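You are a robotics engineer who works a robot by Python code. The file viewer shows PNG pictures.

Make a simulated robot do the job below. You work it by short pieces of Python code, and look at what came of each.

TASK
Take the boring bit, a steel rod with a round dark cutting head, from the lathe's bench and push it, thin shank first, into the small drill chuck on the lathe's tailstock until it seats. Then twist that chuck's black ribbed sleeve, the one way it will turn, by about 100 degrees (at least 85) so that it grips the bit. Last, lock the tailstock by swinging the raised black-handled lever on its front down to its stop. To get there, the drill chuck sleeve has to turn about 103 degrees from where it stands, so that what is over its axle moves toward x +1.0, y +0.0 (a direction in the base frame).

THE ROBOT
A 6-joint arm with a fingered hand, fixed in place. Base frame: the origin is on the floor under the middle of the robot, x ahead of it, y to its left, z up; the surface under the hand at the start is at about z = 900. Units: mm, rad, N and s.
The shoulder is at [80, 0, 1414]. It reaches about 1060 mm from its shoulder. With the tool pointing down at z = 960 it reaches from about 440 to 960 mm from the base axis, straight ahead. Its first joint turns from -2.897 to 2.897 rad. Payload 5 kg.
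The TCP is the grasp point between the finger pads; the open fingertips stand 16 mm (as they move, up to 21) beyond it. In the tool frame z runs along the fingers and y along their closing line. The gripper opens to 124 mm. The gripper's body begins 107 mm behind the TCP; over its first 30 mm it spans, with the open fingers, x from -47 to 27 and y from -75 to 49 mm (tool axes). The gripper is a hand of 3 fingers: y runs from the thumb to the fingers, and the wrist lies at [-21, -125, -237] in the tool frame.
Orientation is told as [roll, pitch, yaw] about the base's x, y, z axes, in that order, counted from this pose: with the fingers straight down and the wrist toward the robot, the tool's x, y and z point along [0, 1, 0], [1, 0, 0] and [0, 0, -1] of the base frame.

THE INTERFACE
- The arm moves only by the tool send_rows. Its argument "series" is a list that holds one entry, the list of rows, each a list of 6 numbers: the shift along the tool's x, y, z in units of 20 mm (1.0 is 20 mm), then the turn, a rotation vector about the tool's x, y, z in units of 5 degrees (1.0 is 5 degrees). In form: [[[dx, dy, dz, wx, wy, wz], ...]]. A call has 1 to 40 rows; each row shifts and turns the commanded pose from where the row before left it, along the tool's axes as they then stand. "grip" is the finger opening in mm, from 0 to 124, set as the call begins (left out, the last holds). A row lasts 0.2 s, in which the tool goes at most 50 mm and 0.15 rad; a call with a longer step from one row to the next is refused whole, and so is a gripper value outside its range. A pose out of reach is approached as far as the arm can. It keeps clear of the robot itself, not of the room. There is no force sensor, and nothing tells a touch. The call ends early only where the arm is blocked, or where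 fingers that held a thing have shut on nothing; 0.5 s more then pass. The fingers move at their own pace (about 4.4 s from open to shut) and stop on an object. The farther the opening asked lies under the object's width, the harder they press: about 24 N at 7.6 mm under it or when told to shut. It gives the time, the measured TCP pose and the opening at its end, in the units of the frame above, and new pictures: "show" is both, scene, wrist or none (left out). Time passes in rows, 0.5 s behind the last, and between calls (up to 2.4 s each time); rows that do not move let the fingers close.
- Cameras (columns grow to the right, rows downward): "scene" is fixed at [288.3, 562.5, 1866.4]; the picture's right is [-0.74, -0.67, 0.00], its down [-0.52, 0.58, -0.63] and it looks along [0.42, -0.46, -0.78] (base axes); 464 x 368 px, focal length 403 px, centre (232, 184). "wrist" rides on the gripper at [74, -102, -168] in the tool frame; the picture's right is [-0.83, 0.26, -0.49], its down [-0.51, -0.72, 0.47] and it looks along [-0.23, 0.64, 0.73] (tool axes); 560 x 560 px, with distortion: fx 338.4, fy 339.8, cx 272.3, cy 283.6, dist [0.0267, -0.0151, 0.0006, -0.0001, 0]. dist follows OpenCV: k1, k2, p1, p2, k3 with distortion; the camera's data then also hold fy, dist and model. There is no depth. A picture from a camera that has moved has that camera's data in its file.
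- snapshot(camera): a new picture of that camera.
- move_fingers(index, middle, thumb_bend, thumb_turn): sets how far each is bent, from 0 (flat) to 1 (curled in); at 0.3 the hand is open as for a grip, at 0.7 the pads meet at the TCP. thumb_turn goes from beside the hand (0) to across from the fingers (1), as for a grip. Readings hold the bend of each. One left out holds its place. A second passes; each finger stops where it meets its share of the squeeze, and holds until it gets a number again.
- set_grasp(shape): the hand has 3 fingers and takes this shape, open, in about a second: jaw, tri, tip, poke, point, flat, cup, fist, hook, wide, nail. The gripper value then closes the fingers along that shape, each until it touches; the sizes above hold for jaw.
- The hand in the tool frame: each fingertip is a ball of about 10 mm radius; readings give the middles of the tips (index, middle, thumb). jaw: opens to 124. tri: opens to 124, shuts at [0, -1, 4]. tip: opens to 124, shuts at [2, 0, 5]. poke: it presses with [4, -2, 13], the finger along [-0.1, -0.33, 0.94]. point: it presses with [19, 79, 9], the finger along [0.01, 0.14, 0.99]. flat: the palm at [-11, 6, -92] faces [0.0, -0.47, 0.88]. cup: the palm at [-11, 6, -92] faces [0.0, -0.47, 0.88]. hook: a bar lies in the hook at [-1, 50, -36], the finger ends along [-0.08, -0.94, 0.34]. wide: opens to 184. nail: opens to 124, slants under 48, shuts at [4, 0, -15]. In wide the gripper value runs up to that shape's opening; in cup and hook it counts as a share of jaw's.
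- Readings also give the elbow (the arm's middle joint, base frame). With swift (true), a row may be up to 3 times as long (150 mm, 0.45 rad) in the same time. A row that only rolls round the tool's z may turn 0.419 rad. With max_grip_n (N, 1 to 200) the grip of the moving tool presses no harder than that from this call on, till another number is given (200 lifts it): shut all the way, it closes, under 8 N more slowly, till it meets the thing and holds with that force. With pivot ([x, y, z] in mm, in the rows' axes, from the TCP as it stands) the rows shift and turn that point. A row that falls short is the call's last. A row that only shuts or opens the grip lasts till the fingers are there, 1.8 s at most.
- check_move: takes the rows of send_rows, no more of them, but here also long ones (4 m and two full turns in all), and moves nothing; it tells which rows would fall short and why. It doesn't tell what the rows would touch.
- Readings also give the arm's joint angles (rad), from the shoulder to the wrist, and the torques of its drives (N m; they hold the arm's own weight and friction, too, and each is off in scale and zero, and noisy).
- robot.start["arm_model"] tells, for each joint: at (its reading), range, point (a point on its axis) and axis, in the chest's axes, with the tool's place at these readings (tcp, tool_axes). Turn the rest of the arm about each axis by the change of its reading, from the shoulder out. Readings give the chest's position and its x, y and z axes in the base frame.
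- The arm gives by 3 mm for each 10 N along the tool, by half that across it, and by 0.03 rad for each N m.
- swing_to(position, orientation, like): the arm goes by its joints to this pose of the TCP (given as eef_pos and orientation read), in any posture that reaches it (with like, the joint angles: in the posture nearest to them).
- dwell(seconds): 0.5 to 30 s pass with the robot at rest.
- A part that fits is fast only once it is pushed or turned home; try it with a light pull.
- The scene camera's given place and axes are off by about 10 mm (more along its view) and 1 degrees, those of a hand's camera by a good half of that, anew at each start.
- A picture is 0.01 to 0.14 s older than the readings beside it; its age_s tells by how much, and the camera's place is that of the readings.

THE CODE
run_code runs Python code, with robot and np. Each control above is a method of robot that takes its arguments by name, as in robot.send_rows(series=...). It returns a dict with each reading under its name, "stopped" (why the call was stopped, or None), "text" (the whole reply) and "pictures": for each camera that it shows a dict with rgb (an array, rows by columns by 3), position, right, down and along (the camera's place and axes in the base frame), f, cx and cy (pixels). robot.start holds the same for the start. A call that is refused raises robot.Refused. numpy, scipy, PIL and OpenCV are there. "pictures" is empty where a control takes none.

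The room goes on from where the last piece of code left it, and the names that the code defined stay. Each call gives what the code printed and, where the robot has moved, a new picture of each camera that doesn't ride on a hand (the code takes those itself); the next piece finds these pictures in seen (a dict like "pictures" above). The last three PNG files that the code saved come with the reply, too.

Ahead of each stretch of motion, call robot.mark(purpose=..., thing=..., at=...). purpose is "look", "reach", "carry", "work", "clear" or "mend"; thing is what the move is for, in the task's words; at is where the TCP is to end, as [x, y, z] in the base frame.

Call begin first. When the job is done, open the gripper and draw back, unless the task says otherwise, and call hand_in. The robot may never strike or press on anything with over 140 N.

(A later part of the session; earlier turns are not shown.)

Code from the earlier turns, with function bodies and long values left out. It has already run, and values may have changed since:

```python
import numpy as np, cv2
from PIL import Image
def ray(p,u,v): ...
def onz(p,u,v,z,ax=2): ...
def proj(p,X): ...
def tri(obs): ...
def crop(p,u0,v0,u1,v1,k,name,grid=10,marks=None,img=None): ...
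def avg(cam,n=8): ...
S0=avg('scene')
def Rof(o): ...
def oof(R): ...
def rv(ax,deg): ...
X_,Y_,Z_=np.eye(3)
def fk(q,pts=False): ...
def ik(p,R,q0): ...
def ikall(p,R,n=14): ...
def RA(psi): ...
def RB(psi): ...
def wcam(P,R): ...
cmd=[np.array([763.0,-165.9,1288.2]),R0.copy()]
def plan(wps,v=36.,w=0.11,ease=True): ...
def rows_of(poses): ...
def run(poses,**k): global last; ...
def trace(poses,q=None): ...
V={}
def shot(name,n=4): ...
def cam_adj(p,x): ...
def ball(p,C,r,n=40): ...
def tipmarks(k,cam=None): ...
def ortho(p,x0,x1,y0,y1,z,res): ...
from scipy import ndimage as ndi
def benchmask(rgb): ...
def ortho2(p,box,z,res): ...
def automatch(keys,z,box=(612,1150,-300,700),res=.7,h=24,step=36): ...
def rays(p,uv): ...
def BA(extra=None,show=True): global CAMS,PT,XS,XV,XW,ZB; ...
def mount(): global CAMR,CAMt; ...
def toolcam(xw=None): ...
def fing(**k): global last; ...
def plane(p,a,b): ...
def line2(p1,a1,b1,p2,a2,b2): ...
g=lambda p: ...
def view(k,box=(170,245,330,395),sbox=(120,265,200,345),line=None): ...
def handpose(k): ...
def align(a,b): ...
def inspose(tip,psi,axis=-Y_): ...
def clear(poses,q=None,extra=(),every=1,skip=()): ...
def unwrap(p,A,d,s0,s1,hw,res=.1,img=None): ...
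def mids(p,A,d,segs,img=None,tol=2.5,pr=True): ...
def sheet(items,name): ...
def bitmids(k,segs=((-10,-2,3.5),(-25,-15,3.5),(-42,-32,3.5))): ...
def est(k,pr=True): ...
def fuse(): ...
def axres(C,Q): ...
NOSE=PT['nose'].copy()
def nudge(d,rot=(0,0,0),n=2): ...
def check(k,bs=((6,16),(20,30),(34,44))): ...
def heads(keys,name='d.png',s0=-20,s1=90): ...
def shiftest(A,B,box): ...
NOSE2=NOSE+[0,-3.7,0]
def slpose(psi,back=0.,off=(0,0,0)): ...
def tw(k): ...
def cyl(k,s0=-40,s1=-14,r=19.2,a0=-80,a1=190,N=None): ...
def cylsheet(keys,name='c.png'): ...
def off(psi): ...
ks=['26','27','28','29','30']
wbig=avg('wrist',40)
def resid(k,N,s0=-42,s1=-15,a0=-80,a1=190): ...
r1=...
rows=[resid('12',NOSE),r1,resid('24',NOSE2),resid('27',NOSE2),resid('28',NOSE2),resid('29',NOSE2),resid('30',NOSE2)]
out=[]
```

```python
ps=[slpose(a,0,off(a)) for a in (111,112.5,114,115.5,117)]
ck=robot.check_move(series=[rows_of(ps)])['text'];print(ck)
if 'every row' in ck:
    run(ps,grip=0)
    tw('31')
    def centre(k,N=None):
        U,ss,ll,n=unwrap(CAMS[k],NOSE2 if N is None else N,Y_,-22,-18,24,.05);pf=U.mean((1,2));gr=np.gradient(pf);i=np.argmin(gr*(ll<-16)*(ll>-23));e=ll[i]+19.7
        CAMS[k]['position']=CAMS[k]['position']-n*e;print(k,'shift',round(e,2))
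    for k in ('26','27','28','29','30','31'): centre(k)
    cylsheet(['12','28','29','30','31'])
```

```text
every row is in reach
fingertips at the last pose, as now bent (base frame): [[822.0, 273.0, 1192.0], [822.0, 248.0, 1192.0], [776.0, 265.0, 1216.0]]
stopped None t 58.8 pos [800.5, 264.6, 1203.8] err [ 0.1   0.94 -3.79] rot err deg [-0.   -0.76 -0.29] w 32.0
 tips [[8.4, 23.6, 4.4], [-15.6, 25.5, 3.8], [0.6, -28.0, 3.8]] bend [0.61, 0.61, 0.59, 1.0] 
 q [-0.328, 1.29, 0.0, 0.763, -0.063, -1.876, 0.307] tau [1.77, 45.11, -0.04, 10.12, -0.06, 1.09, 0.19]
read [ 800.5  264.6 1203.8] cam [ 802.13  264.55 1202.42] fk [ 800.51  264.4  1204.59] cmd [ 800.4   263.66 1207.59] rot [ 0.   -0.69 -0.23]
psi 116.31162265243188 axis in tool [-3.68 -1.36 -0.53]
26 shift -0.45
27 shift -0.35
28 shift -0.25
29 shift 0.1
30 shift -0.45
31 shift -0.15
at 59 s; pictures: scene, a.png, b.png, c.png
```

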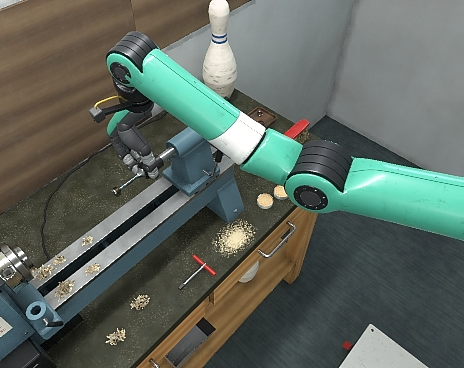

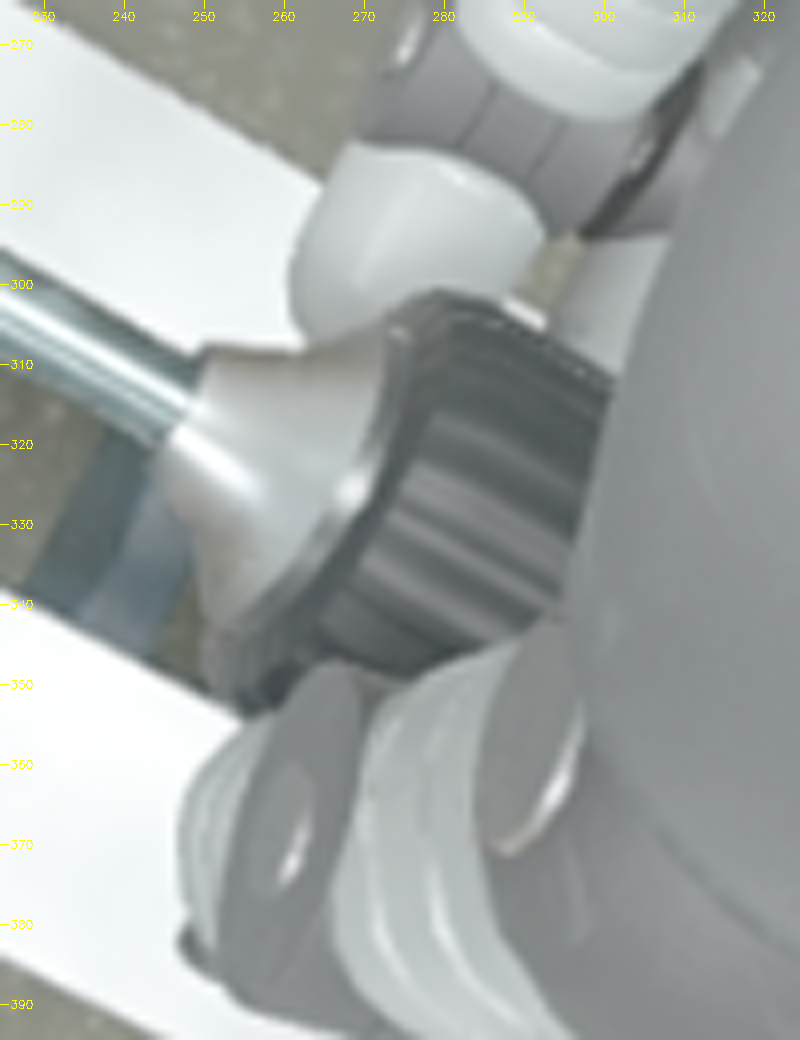

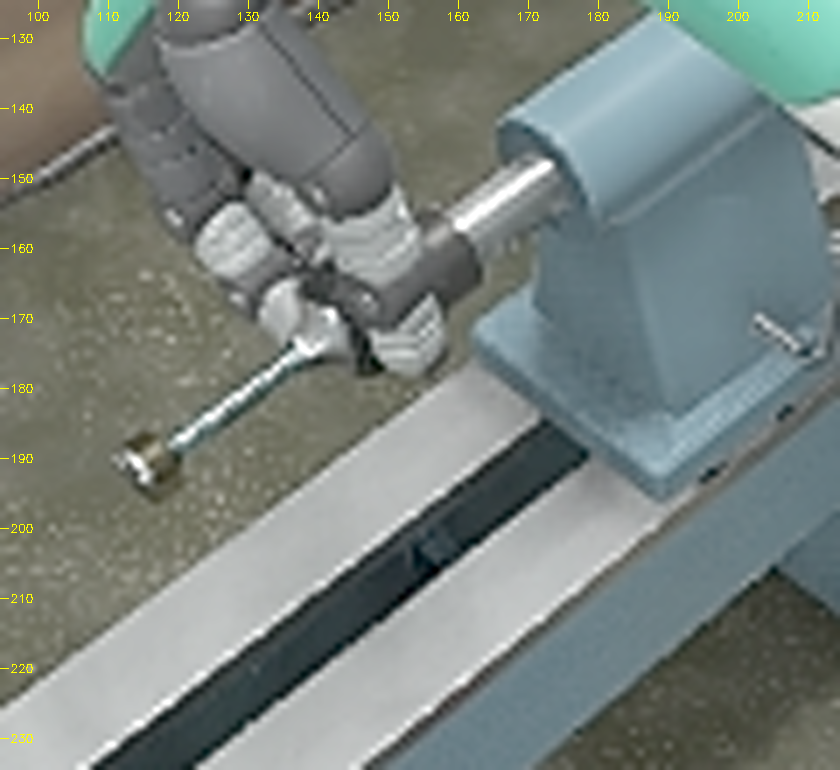

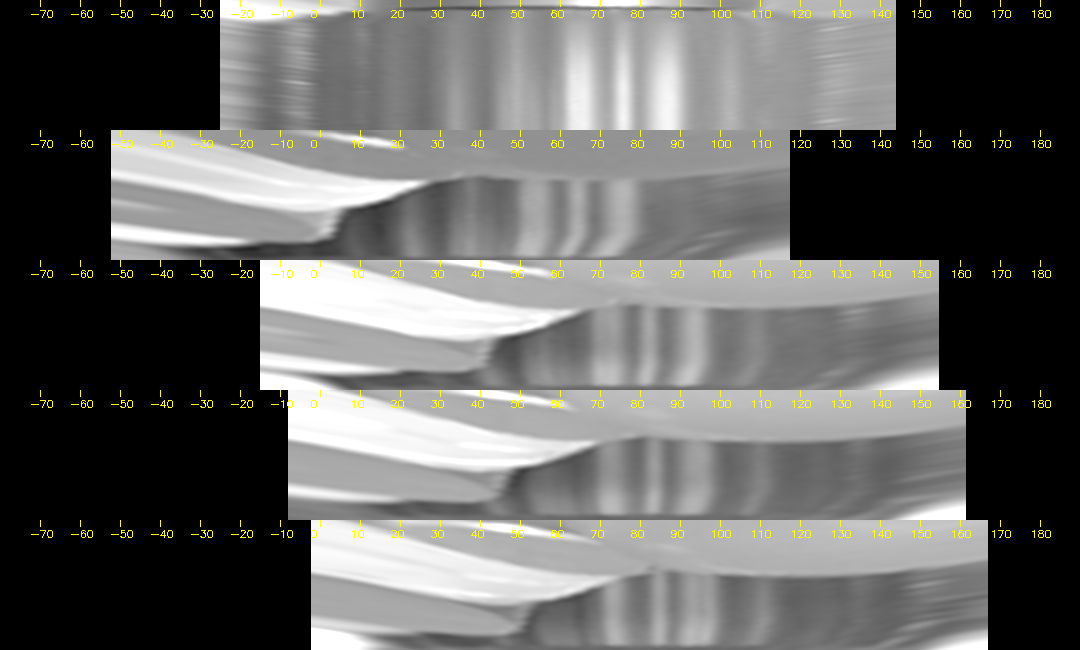

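```python
LP=PT['levpiv']+[0,-3.7,0];LT=PT['levtop']+[0,-3.7,0];print(LP,LT)
tt=np.linspace(0,2*np.pi,48);WH=np.c_[800+50*np.cos(tt),np.full(48,62),1204.6+50*np.sin(tt)]
def lv(k,box,kk,name,dy=0):
    crop(CAMS[k],*box,kk,name,img=g(CAMS[k]),marks=np.clip(proj(CAMS[k],np.vstack([np.linspace(LP,LT,9),np.linspace(LP,LP+[40,0,0],5),WH])+[0,dy,0]),-999,999))
lv('30',(310,390,560,560),5,'a.png');lv('1',(130,210,300,320),6,'b.png',3.7);lv('27',(400,380,560,560),5,'c.png')
```

```text
[ 730.95  134.79 1127.16] [ 726.59  104.51 1210.19]
at 59 s; pictures: a.png, b.png, c.png
```

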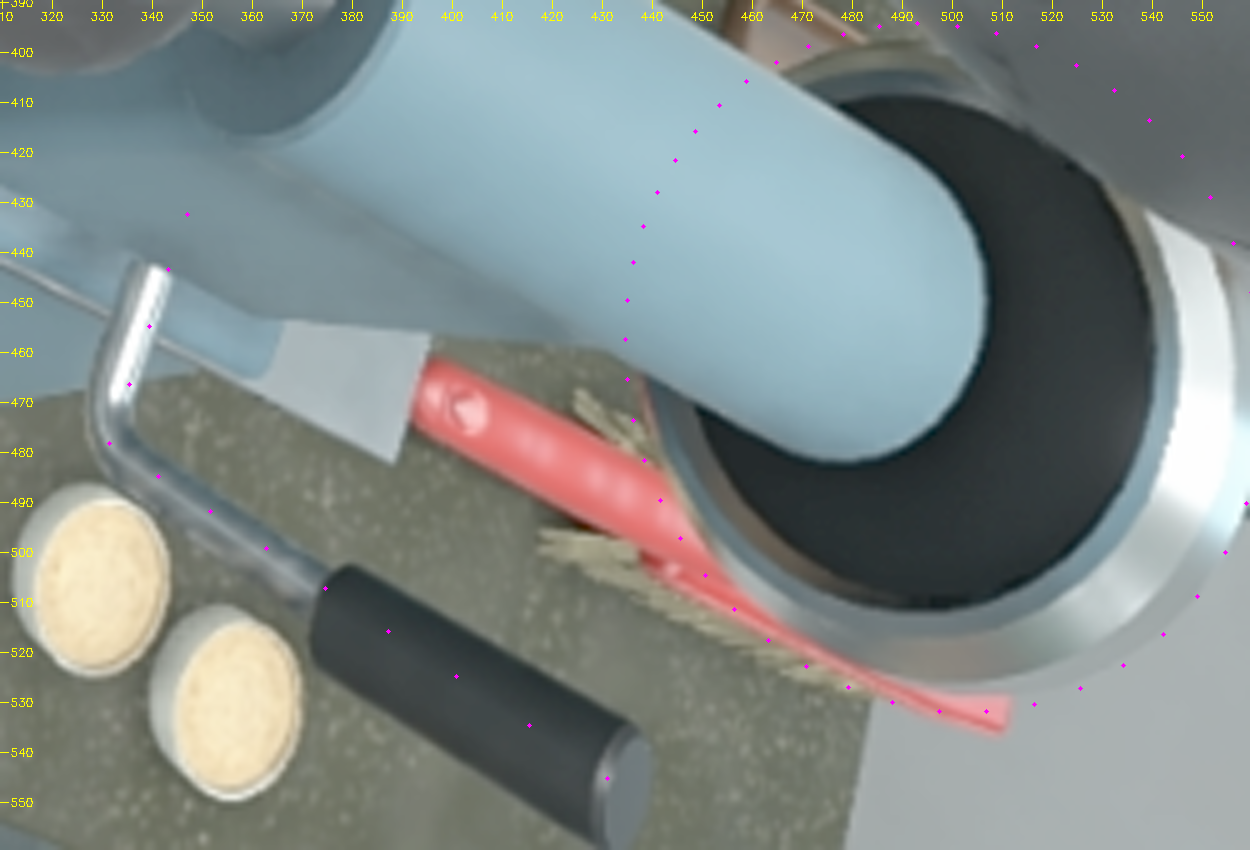

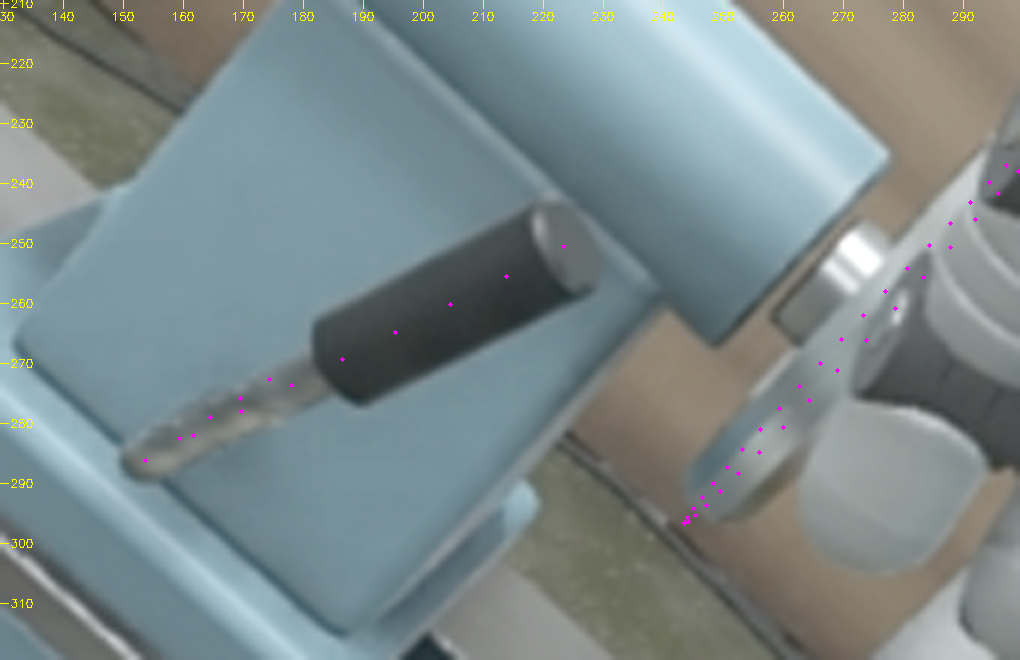

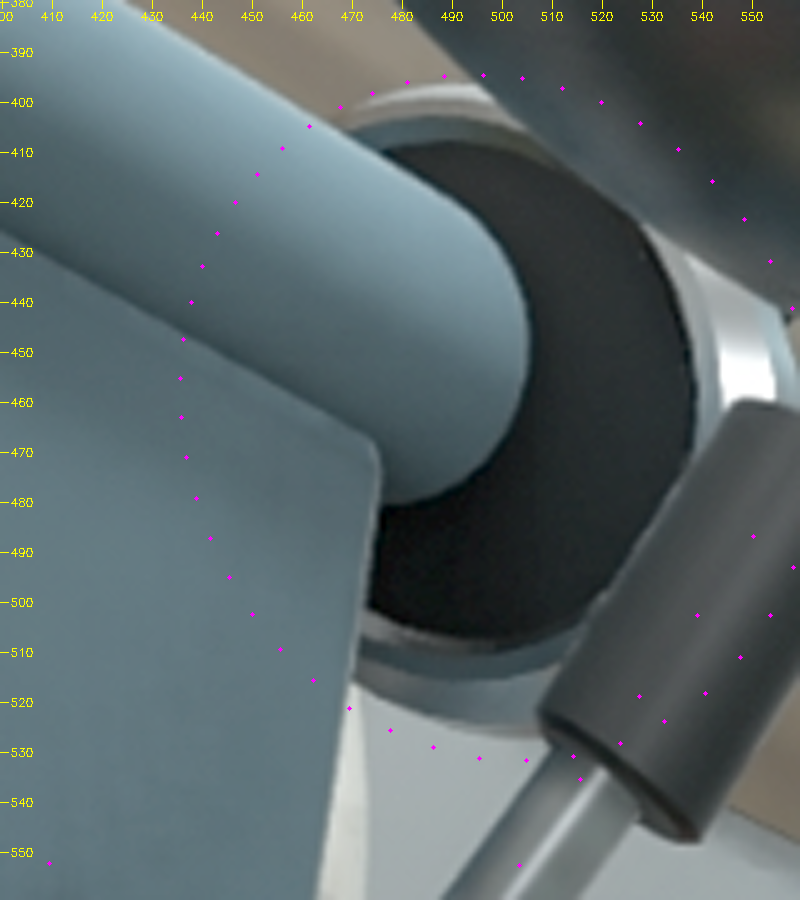

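```python
robot.mark(purpose='clear',thing='drill chuck sleeve',at=[800,264,1207])
hold=[(cmd[0].copy(),cmd[1].copy())]*2+[slpose(117,0,(-.8,-.7,0))]*3
seq=[(115,3),(110,13),(104,25),(98,37),(93,47),(90,51.5)]
ps=hold+[slpose(a,1.0*y/51.5,(-.3,y,0.0)) for a,y in seq]
ck=robot.check_move(series=[rows_of(ps)])['text'];print(ck)
if 'every row' in ck:
    run(ps[:3],grip=52)
    robot.mark(purpose='reach',thing='boring bit',at=[800,316,1208])
    run(ps[5:])
    tw('32');centre('32') if False else None
    sheet([unwrap(CAMS['32'],NOSE2,Y_,-40,70,45,.14)],'a.png')
    heads(['24','28','31','32'])
```

```text
every row is in reach
fingertips at the last pose, as now bent (base frame): [[825.0, 324.0, 1203.0], [826.0, 301.0, 1203.0], [773.0, 316.0, 1203.0]]
stopped None t 60.5 pos [802.5, 263.2, 1205.9] err [ 2.1  -0.46 -0.89] rot err deg [-0.   -0.01 -0.11] w 51.0
 tips [[8.7, 35.2, 4.6], [-15.7, 34.4, 5.1], [-0.1, -37.3, 3.7]] bend [0.54, 0.53, 0.53, 1.0] 
 q [-0.325, 1.311, 0.0, 0.723, -0.058, -1.868, 0.305] tau [1.21, 39.53, -0.72, 7.07, 0.17, 0.6, 0.13]
stopped None t 62.2 pos [803.0, 318.0, 1206.6] err [ 3.23  2.14 -1.47] rot err deg [ 0.   -0.06  0.06] w 51.0
 tips [[8.7, 35.2, 4.6], [-15.7, 34.4, 5.1], [-0.1, -37.3, 3.7]] bend [0.54, 0.53, 0.53, 1.0] 
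 q [-0.461, 0.998, 0.0, 1.323, -0.272, -1.719, 0.333] tau [1.62, 36.3, -0.17, 7.17, -0.19, 1.26, 0.2]
read [ 803.   318.  1206.6] cam [ 802.95  318.54 1206.03] fk [ 801.98  318.55 1207.22] cmd [ 799.77  315.86 1208.07] rot [ 0.05 -0.08  0.11]
psi 89.91845758532564 axis in tool [-57.44  -2.81   1.92]
at 62 s; pictures: scene, b.png, a.png, d.png
```

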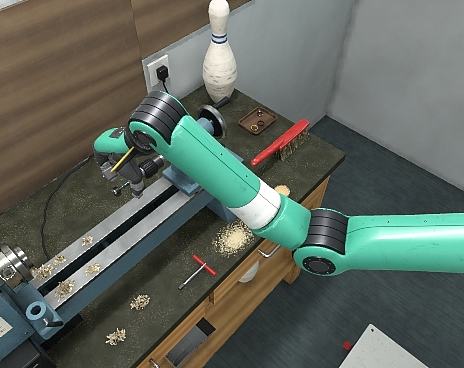

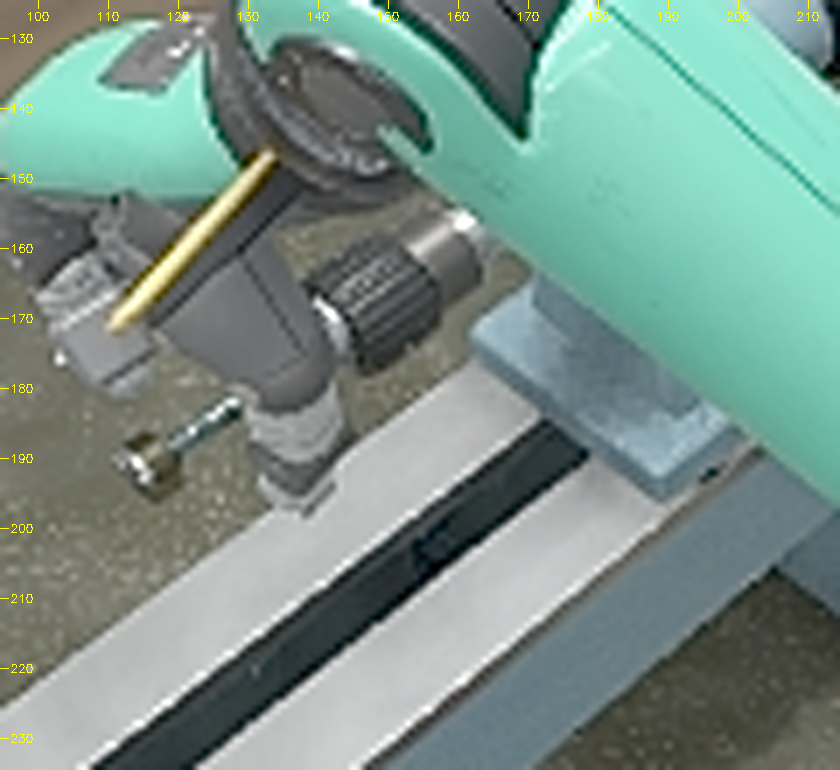

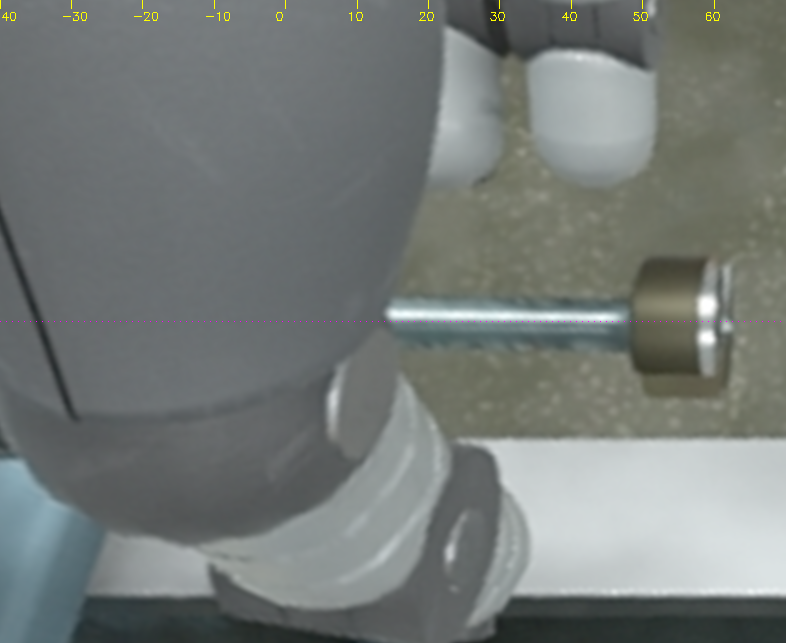

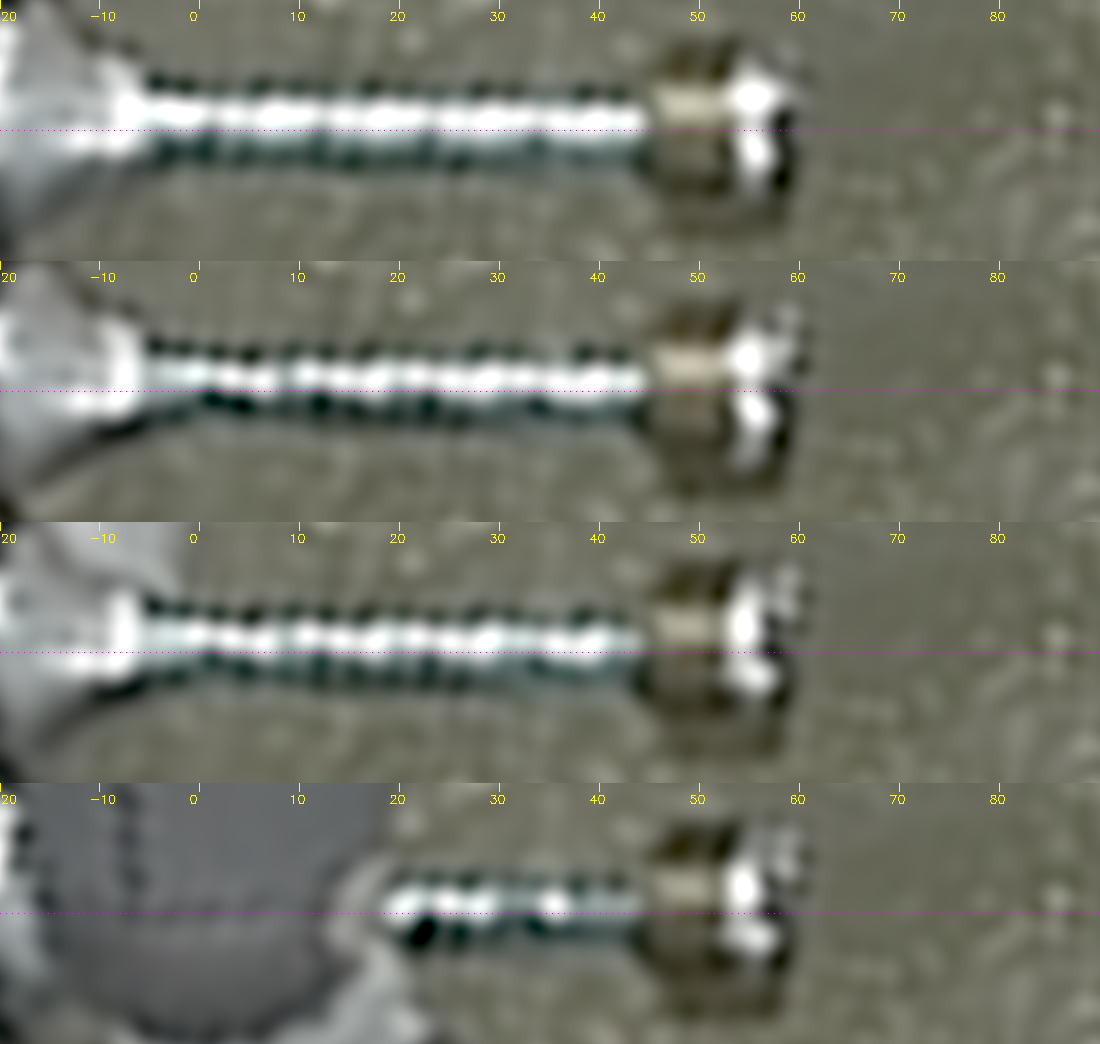

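```python
p=cmd[0]+[-2.2,-1.8,.4];R_=cmd[1].copy()
run([(p,R_)]*9,grip=0,max_grip_n=10)
tw('33')
sheet([unwrap(CAMS['33'],NOSE2,Y_,-40,70,45,.14)],'a.png');heads(['31','32','33'])
```

```text
stopped None t 64.4 pos [801.0, 316.2, 1207.2] err [ 3.43  2.14 -1.27] rot err deg [0.11 0.06 0.06] w 0.2
 tips [[8.0, 8.0, 4.7], [-15.1, 9.1, 4.8], [0.5, -14.0, 3.8]] bend [0.7, 0.7, 0.68, 1.0] 
 q [-0.459, 0.993, 0.0, 1.333, -0.271, -1.726, 0.332] tau [0.6, 34.77, 0.24, 7.09, -0.19, 0.77, 0.1]
read [ 801.   316.2 1207.2] cam [ 801.94  316.33 1206.15] fk [ 800.17  316.3  1206.55] cmd [ 797.57  314.06 1208.47] rot [0.09 0.05 0.1 ]
psi 90.04761738949564 axis in tool [-55.41  -1.17   2.04]
at 64 s; pictures: scene, b.png, a.png, d.png
```

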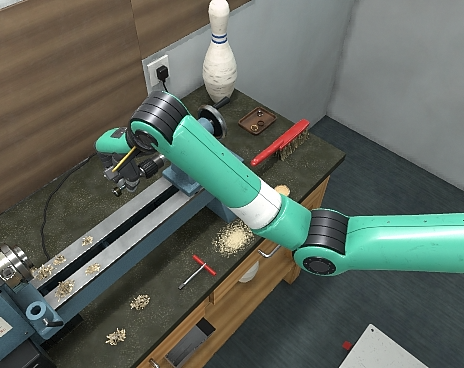

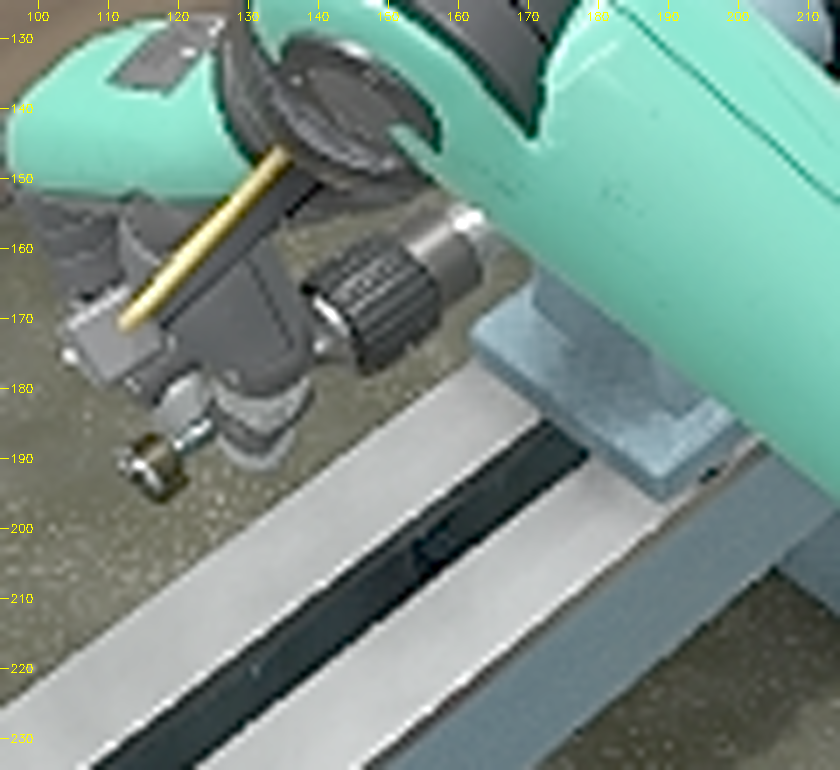

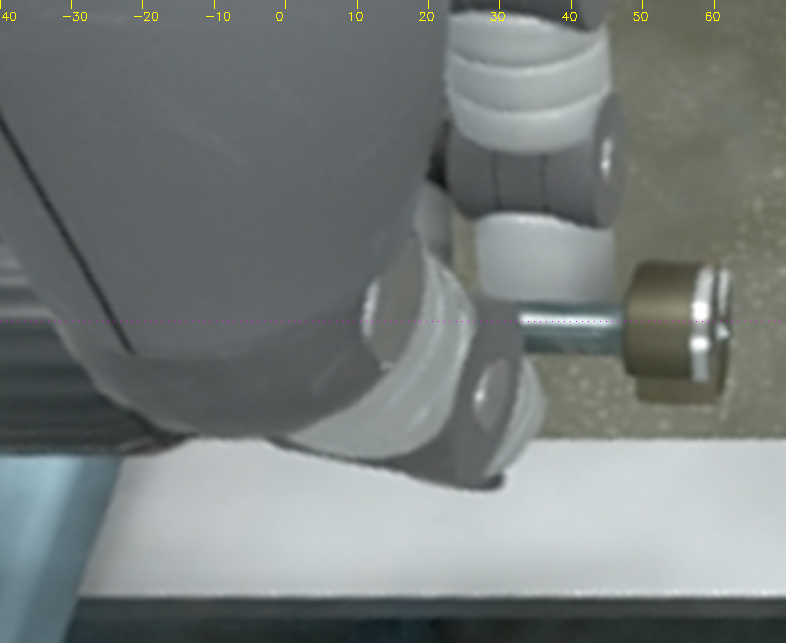

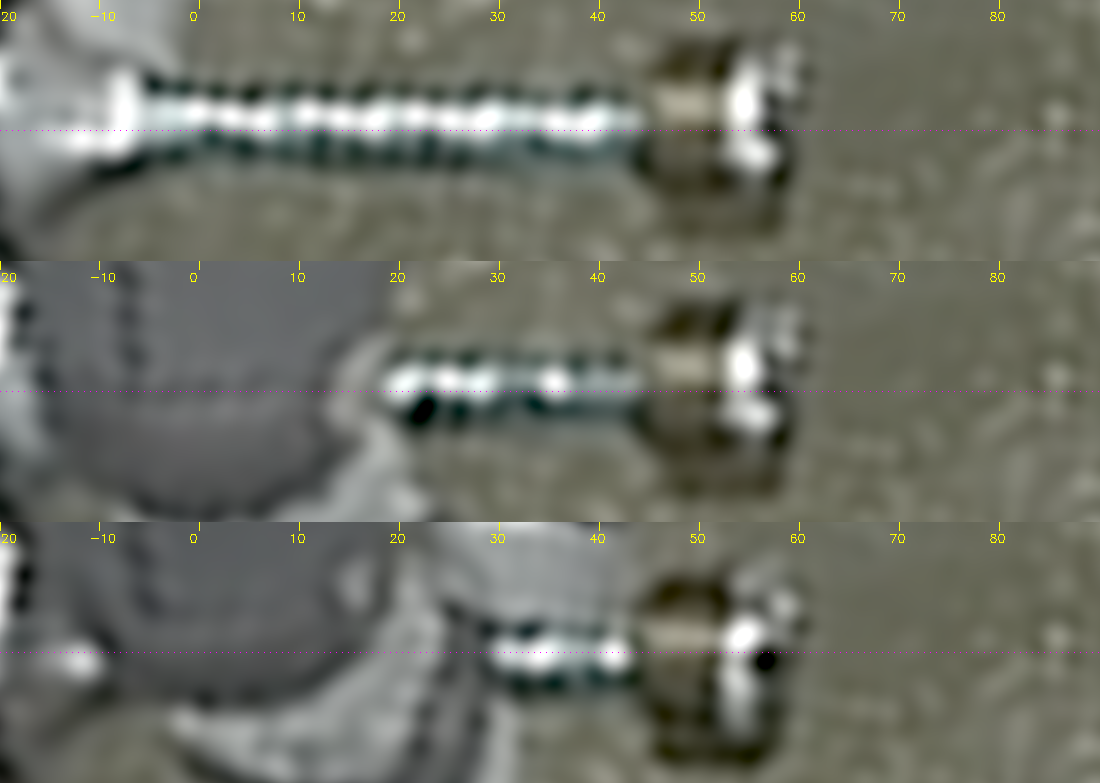

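```python
robot.mark(purpose='work',thing='boring bit (light pull)',at=[801,318,1207])
p=cmd[0].copy()
run([(p+[0.3,1.5,0],R_),(p+[0.6,3,0],R_)])
tw('34')
sheet([unwrap(CAMS[k],NOSE2,Y_,-40,70,25,.14) for k in ('33','34')],'a.png');heads(['32','33','34'])
Image.fromarray(np.hstack([cv2.resize(V[k]['w']['rgb'][270:380,210:320],None,fx=5,fy=5,interpolation=cv2.INTER_CUBIC) for k in ('33','34')])).save('b.png')
```

```text
stopped None t 65.0 pos [800.1, 318.2, 1207.2] err [ 1.93  1.14 -1.27] rot err deg [-0.    0.06  0.06] w 0.0
 tips [[8.0, 8.0, 4.7], [-15.1, 9.1, 4.8], [0.5, -14.0, 3.8]] bend [0.7, 0.7, 0.69, 1.0] 
 q [-0.461, 0.997, 0.0, 1.328, -0.272, -1.726, 0.333] tau [-0.72, 36.63, -0.28, 7.27, 0.18, 1.15, 0.34]
read [ 800.1  318.2 1207.2] cam [ 800.36  317.36 1206.77] fk [ 800.32  317.88 1207.65] cmd [ 798.17  317.06 1208.47] rot [0.01 0.03 0.08]
psi 90.03452743370825 axis in tool [-56.98  -0.25   2.58]
at 65 s; pictures: scene, a.png, d.png, b.png
```

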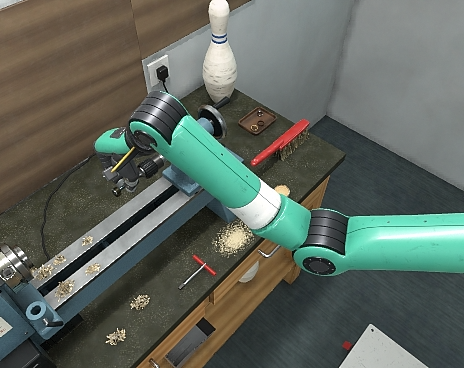

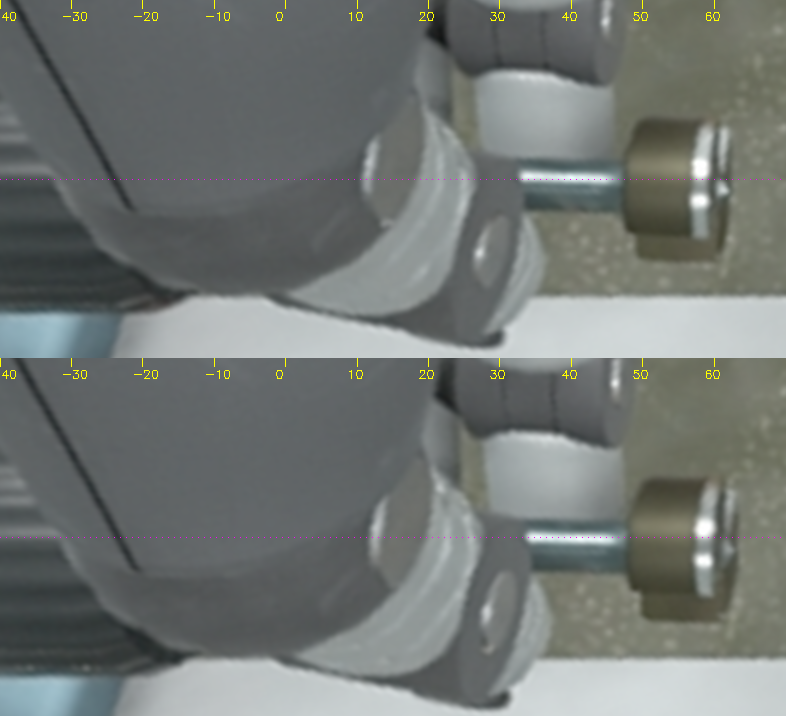

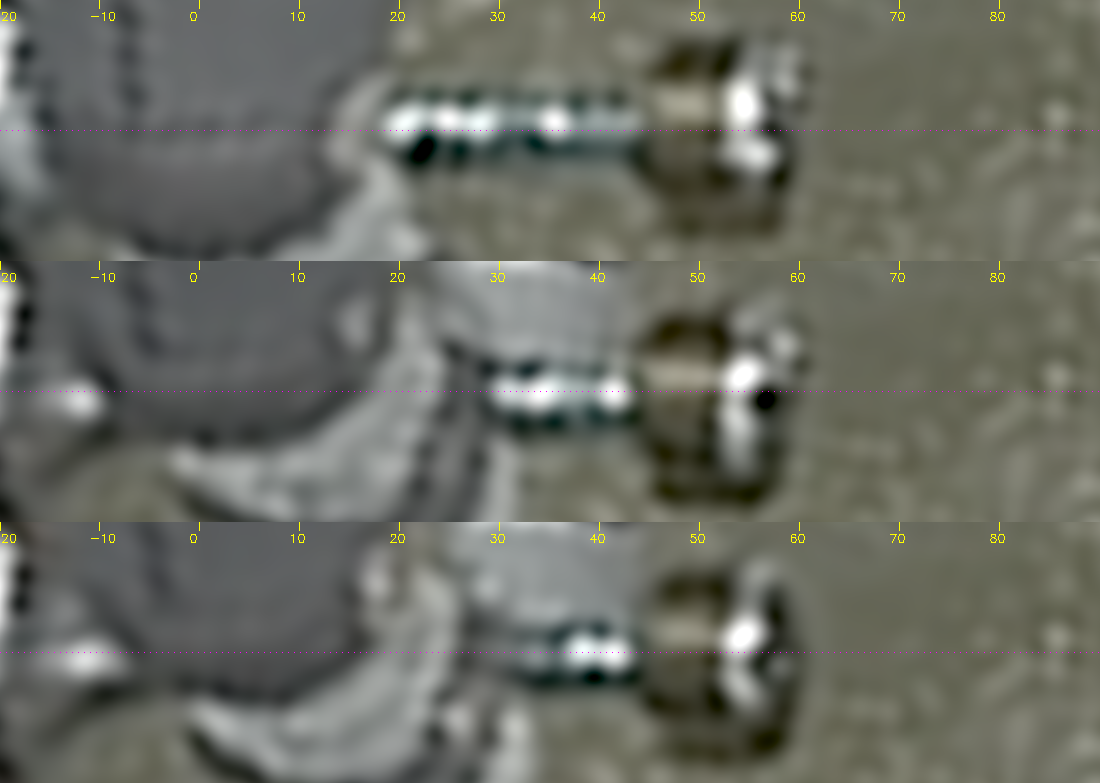

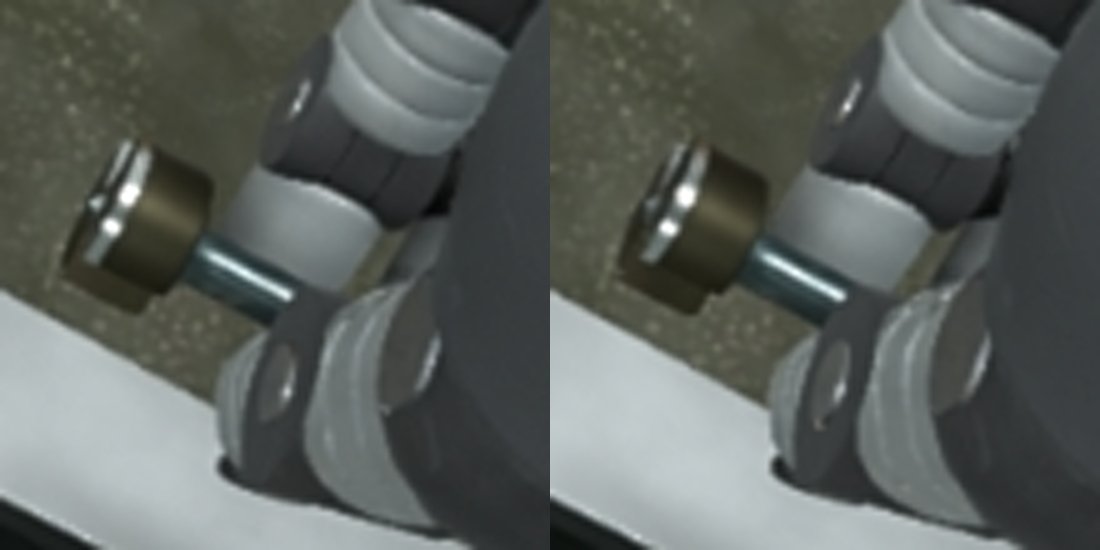

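```python
p=cmd[0].copy()
run([(p+[0.3,1.5,0],R_),(p+[0.6,3,0],R_)])
tw('35')
heads(['32','33','34','35'])
Image.fromarray(np.hstack([cv2.resize(V[k]['w']['rgb'][270:380,210:320],None,fx=5,fy=5,interpolation=cv2.INTER_CUBIC) for k in ('34','35')])).save('b.png')
print([round(shiftest(V['32']['s']['rgb'],V[k]['s']['rgb'],(108,184,120,198)),2) for k in ('33','34','35')],[round(shiftest(V['32']['s']['rgb'],V[k]['s']['rgb'],(160,172,192,198)),2) for k in ('33','34','35')])
```

```text
stopped None t 65.7 pos [801.6, 320.1, 1206.1] err [ 2.83  0.04 -2.37] rot err deg [0.11 0.06 0.17] w 0.0
 tips [[8.0, 8.0, 4.7], [-15.1, 9.1, 4.8], [0.5, -14.0, 3.8]] bend [0.7, 0.7, 0.68, 1.0] 
 q [-0.463, 0.998, 0.0, 1.323, -0.272, -1.723, 0.335] tau [0.29, 35.81, 0.34, 7.53, -0.22, 1.38, 0.34]
read [ 801.6  320.1 1206.1] cam [ 801.13  319.73 1206.56] fk [ 800.49  319.73 1206.75] cmd [ 798.77  320.06 1208.47] rot [0.06 0.06 0.2 ]
psi 90.06286380286171 axis in tool [-59.02  -1.33   1.77]
[np.float64(-0.16), np.float64(0.03), np.float64(-2.57)] [np.float64(0.11), np.float64(0.01), np.float64(-0.05)]
at 66 s; pictures: scene, a.png, d.png, b.png
```

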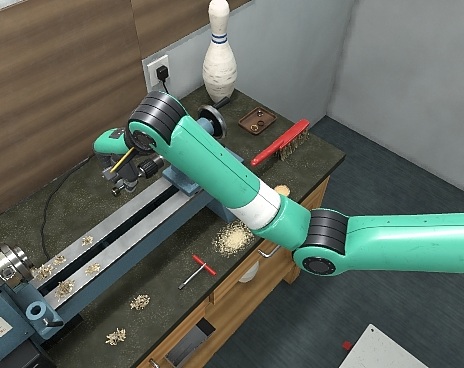

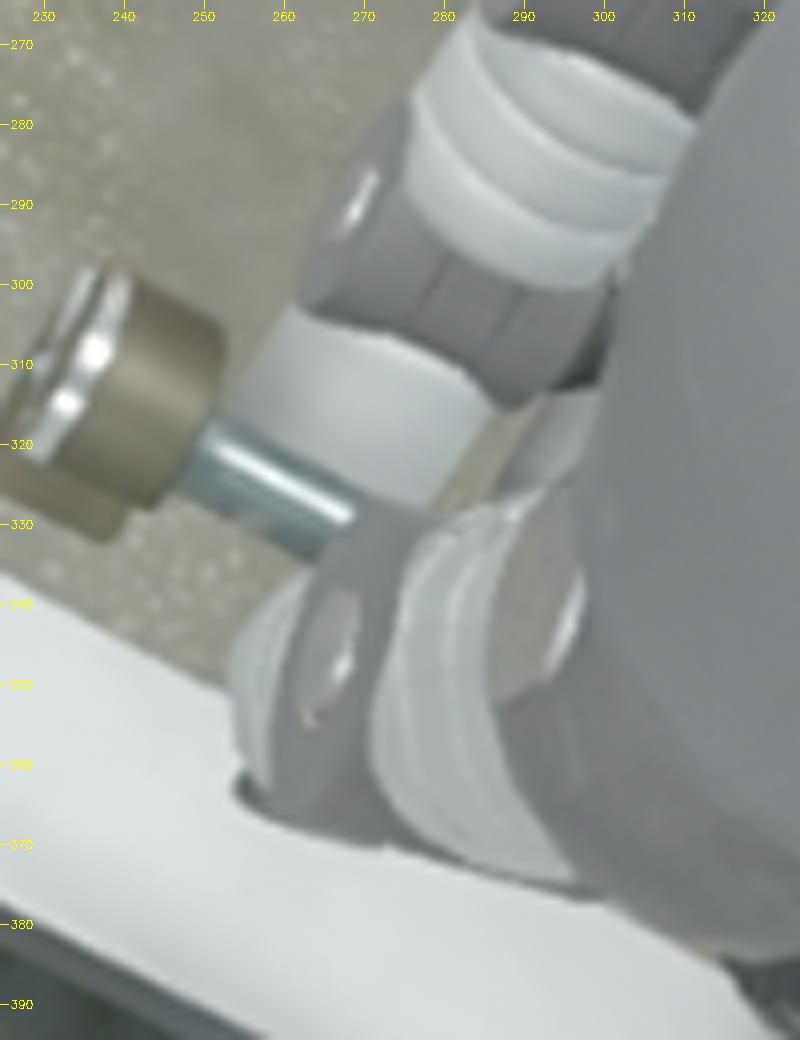

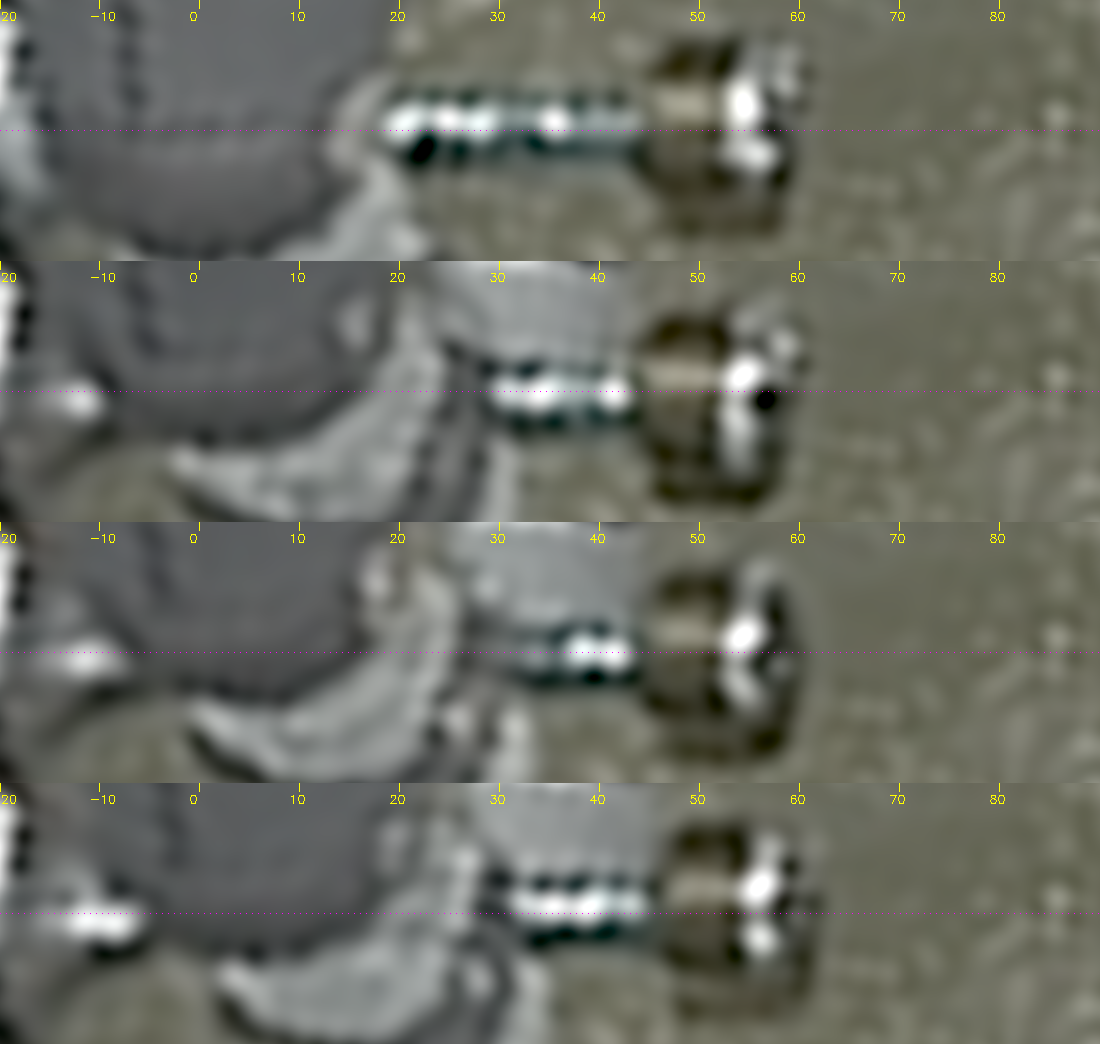

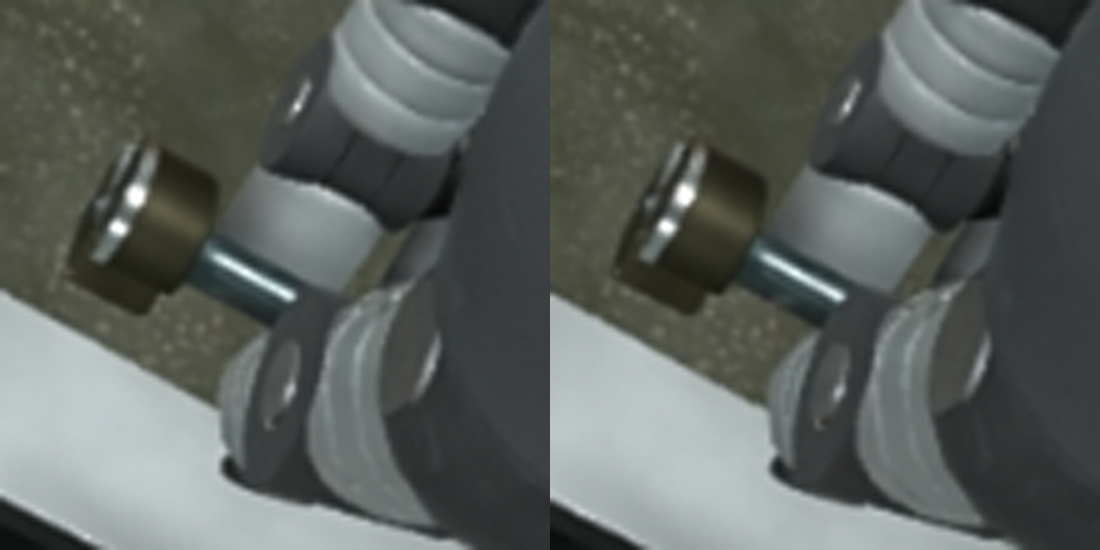

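```python
Sn=avg('scene',30)
def scyl(img,N,a0=-20,a1=125):
    CAMS['tmp']=dict(CAMS['s']);CAMS['tmp']['rgb']=img;return cyl('tmp',-39,-19,19.2,a0,a1,N)
items=[('0',S0['rgb'],NOSE),('21',V['21']['s']['rgb'],NOSE2),('24',V['24']['s']['rgb'],NOSE2),('27',V['27']['s']['rgb'],NOSE2),('28',V['28']['s']['rgb'],NOSE2),('32',V['32']['s']['rgb'],NOSE2),('34',V['34']['s']['rgb'],NOSE2),('now',Sn['rgb'],NOSE2)]
rows=[];th=np.arange(-20,125,.25)
for k,img,N in items:
    U=scyl(img,N);pf=np.log(U.mean(0)+5);pf=pf-ndi.gaussian_filter1d(pf,30);o=[]
    for c_,wd in ((25,14),(42,14),(35,22)):
        z=(pf*np.exp(-((th-c_)/wd)**4)*np.exp(1j*np.radians(th)*24)).sum();o.append('%.1f(%.1f)'%(np.degrees(np.angle(z))/24%15,abs(z)))
    print(k,o)
    a=(255*np.clip(U/130,0,1)**.55).astype(np.uint8);a=np.dstack([a]*3).copy()
    for t in range(-10,125,10): x=(t+20)*4;cv2.line(a,(x,0),(x,6),(255,255,0),1);cv2.putText(a,str(t),(x-10,17),0,.35,(255,255,0),1)
    rows.append(a)
Image.fromarray(np.vstack(rows)).resize((870,1200)).save('a.png')
th=np.arange(-80,190,.25)
for k,N in [('12',NOSE),('13',NOSE),('16',NOSE),('24',NOSE2),('26',NOSE2),('27',NOSE2),('28',NOSE2),('29',NOSE2),('30',NOSE2),('31',NOSE2)]:
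    U=cyl(k,-26,-19,19.2,-80,190,N);d=CAMS[k]['position']-N;e=np.degrees(np.arctan2(d[2],-d[0]));pf=U.mean(0)
    from scipy.signal import find_peaks
    i,_=find_peaks(np.log(pf+5),prominence=.06);print(k,'elev %.0f'%e,[float(t) for t in th[i] if abs(t-e)<50])
```

```text
0 ['4.3(12.6)', '4.6(17.2)', '4.4(23.9)']
21 ['4.2(13.3)', '4.5(17.8)', '4.4(24.9)']
24 ['4.2(13.9)', '4.5(17.9)', '4.4(25.5)']
27 ['2.3(3.3)', '0.6(3.3)', '1.3(4.7)']
28 ['7.3(2.0)', '7.6(5.7)', '7.6(6.5)']
32 ['12.6(12.2)', '13.1(17.9)', '12.9(24.3)']
34 ['12.7(12.3)', '13.1(18.1)', '13.0(24.5)']
now ['12.7(12.2)', '13.1(18.0)', '13.0(24.5)']
12 elev 59 [10.25, 18.75, 34.0, 49.0, 65.5, 75.75, 86.75, 102.5]
13 elev 19 [-27.0, -11.25, 4.0, 19.25, 34.5, 47.75, 52.75, 60.5]
16 elev 19 [-27.75, -12.0, 3.25, 18.5, 33.75, 47.0, 52.0, 59.5]
24 elev 11 [-36.25, -27.25, -11.75, 3.25, 17.75, 33.75, 46.25, 53.0]
26 elev -32 [-64.5, -40.5, -25.5, -10.0, 5.25]
27 elev -5 [-37.0, -15.0, 0.25, 15.0, 31.0, 43.25]
28 elev 33 [1.25, 22.5, 37.75, 54.5, 64.25, 75.5]
29 elev 70 [31.5, 56.0, 73.0, 82.25, 93.75, 109.0]
30 elev 77 [39.0, 72.75, 83.5, 94.75, 110.0, 124.75]
31 elev 82 [40.0, 73.25, 84.75, 93.25, 110.75, 126.75]
at 66 s; pictures: a.png
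```

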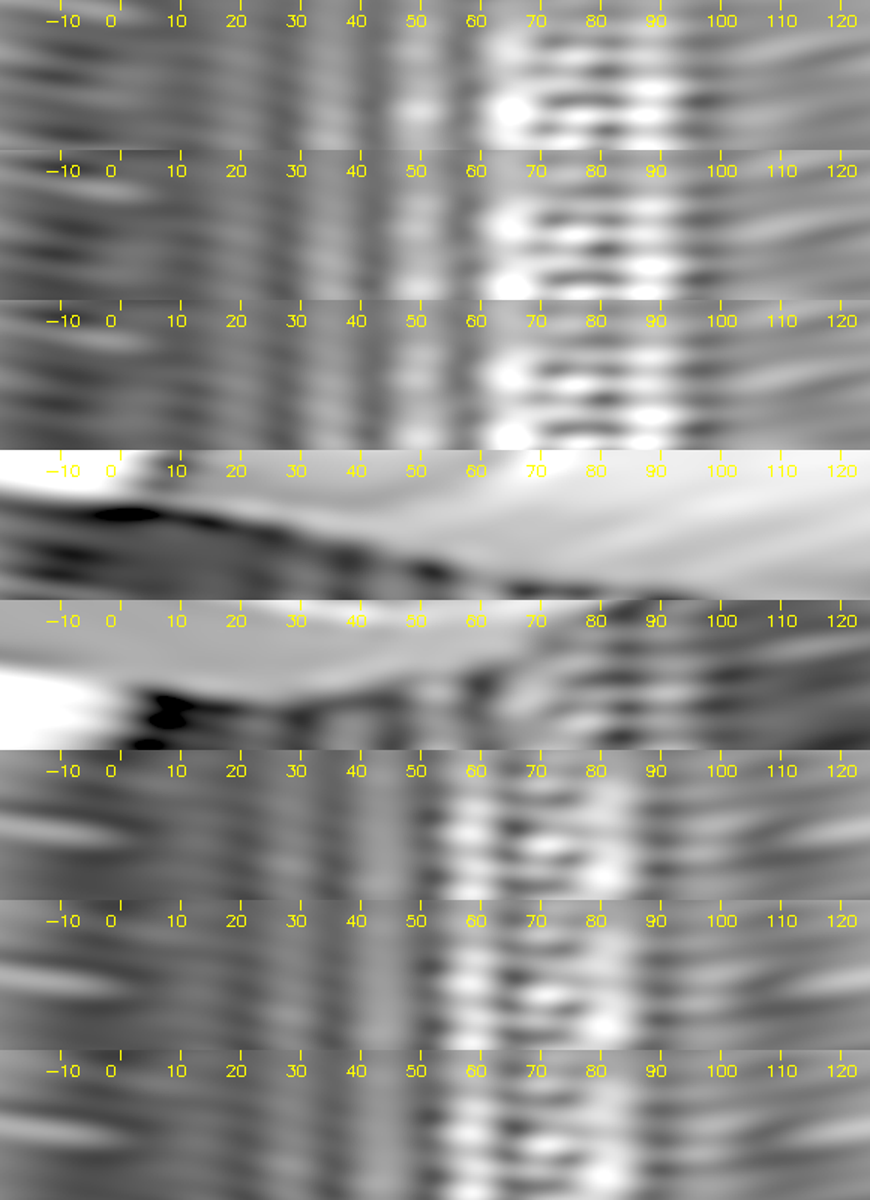

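```python
robot.mark(purpose='mend',thing='boring bit',at=[801,315,1207])
p=cmd[0].copy()
run([(p+[0,-2.5,0],R_),(p+[0,-5.5,0],R_),(p+[0,-7.5,0],R_)])
tw('36')
heads(['24','32','35','36'])
print([round(shiftest(V['32']['s']['rgb'],V[k]['s']['rgb'],(108,184,120,198)),2) for k in ('35','36')],[round(shiftest(V['32']['s']['rgb'],V[k]['s']['rgb'],(160,172,192,198)),2) for k in ('35','36')])
```

```text
stopped None t 66.4 pos [799.0, 314.9, 1206.6] err [ 0.23  2.34 -1.87] rot err deg [ 0.12 -0.17  0.34] w 0.0
 tips [[8.0, 8.0, 4.7], [-15.1, 9.1, 4.8], [0.5, -14.0, 3.8]] bend [0.7, 0.7, 0.68, 1.0] 
 q [-0.457, 0.991, 0.0, 1.34, -0.267, -1.728, 0.328] tau [3.9, 33.76, -0.74, 7.26, -1.02, -0.16, -0.11]
read [ 799.   314.9 1206.6] cam [ 800.4   315.97 1206.22] fk [ 799.64  315.33 1207.49] cmd [ 798.77  312.56 1208.47] rot [ 0.15 -0.09  0.3 ]
psi 89.9086984765503 axis in tool [-54.51   0.15   1.95]
[np.float64(-2.57), np.float64(1.8)] [np.float64(-0.05), np.float64(0.07)]
at 66 s; pictures: scene, a.png, b.png, d.png
```

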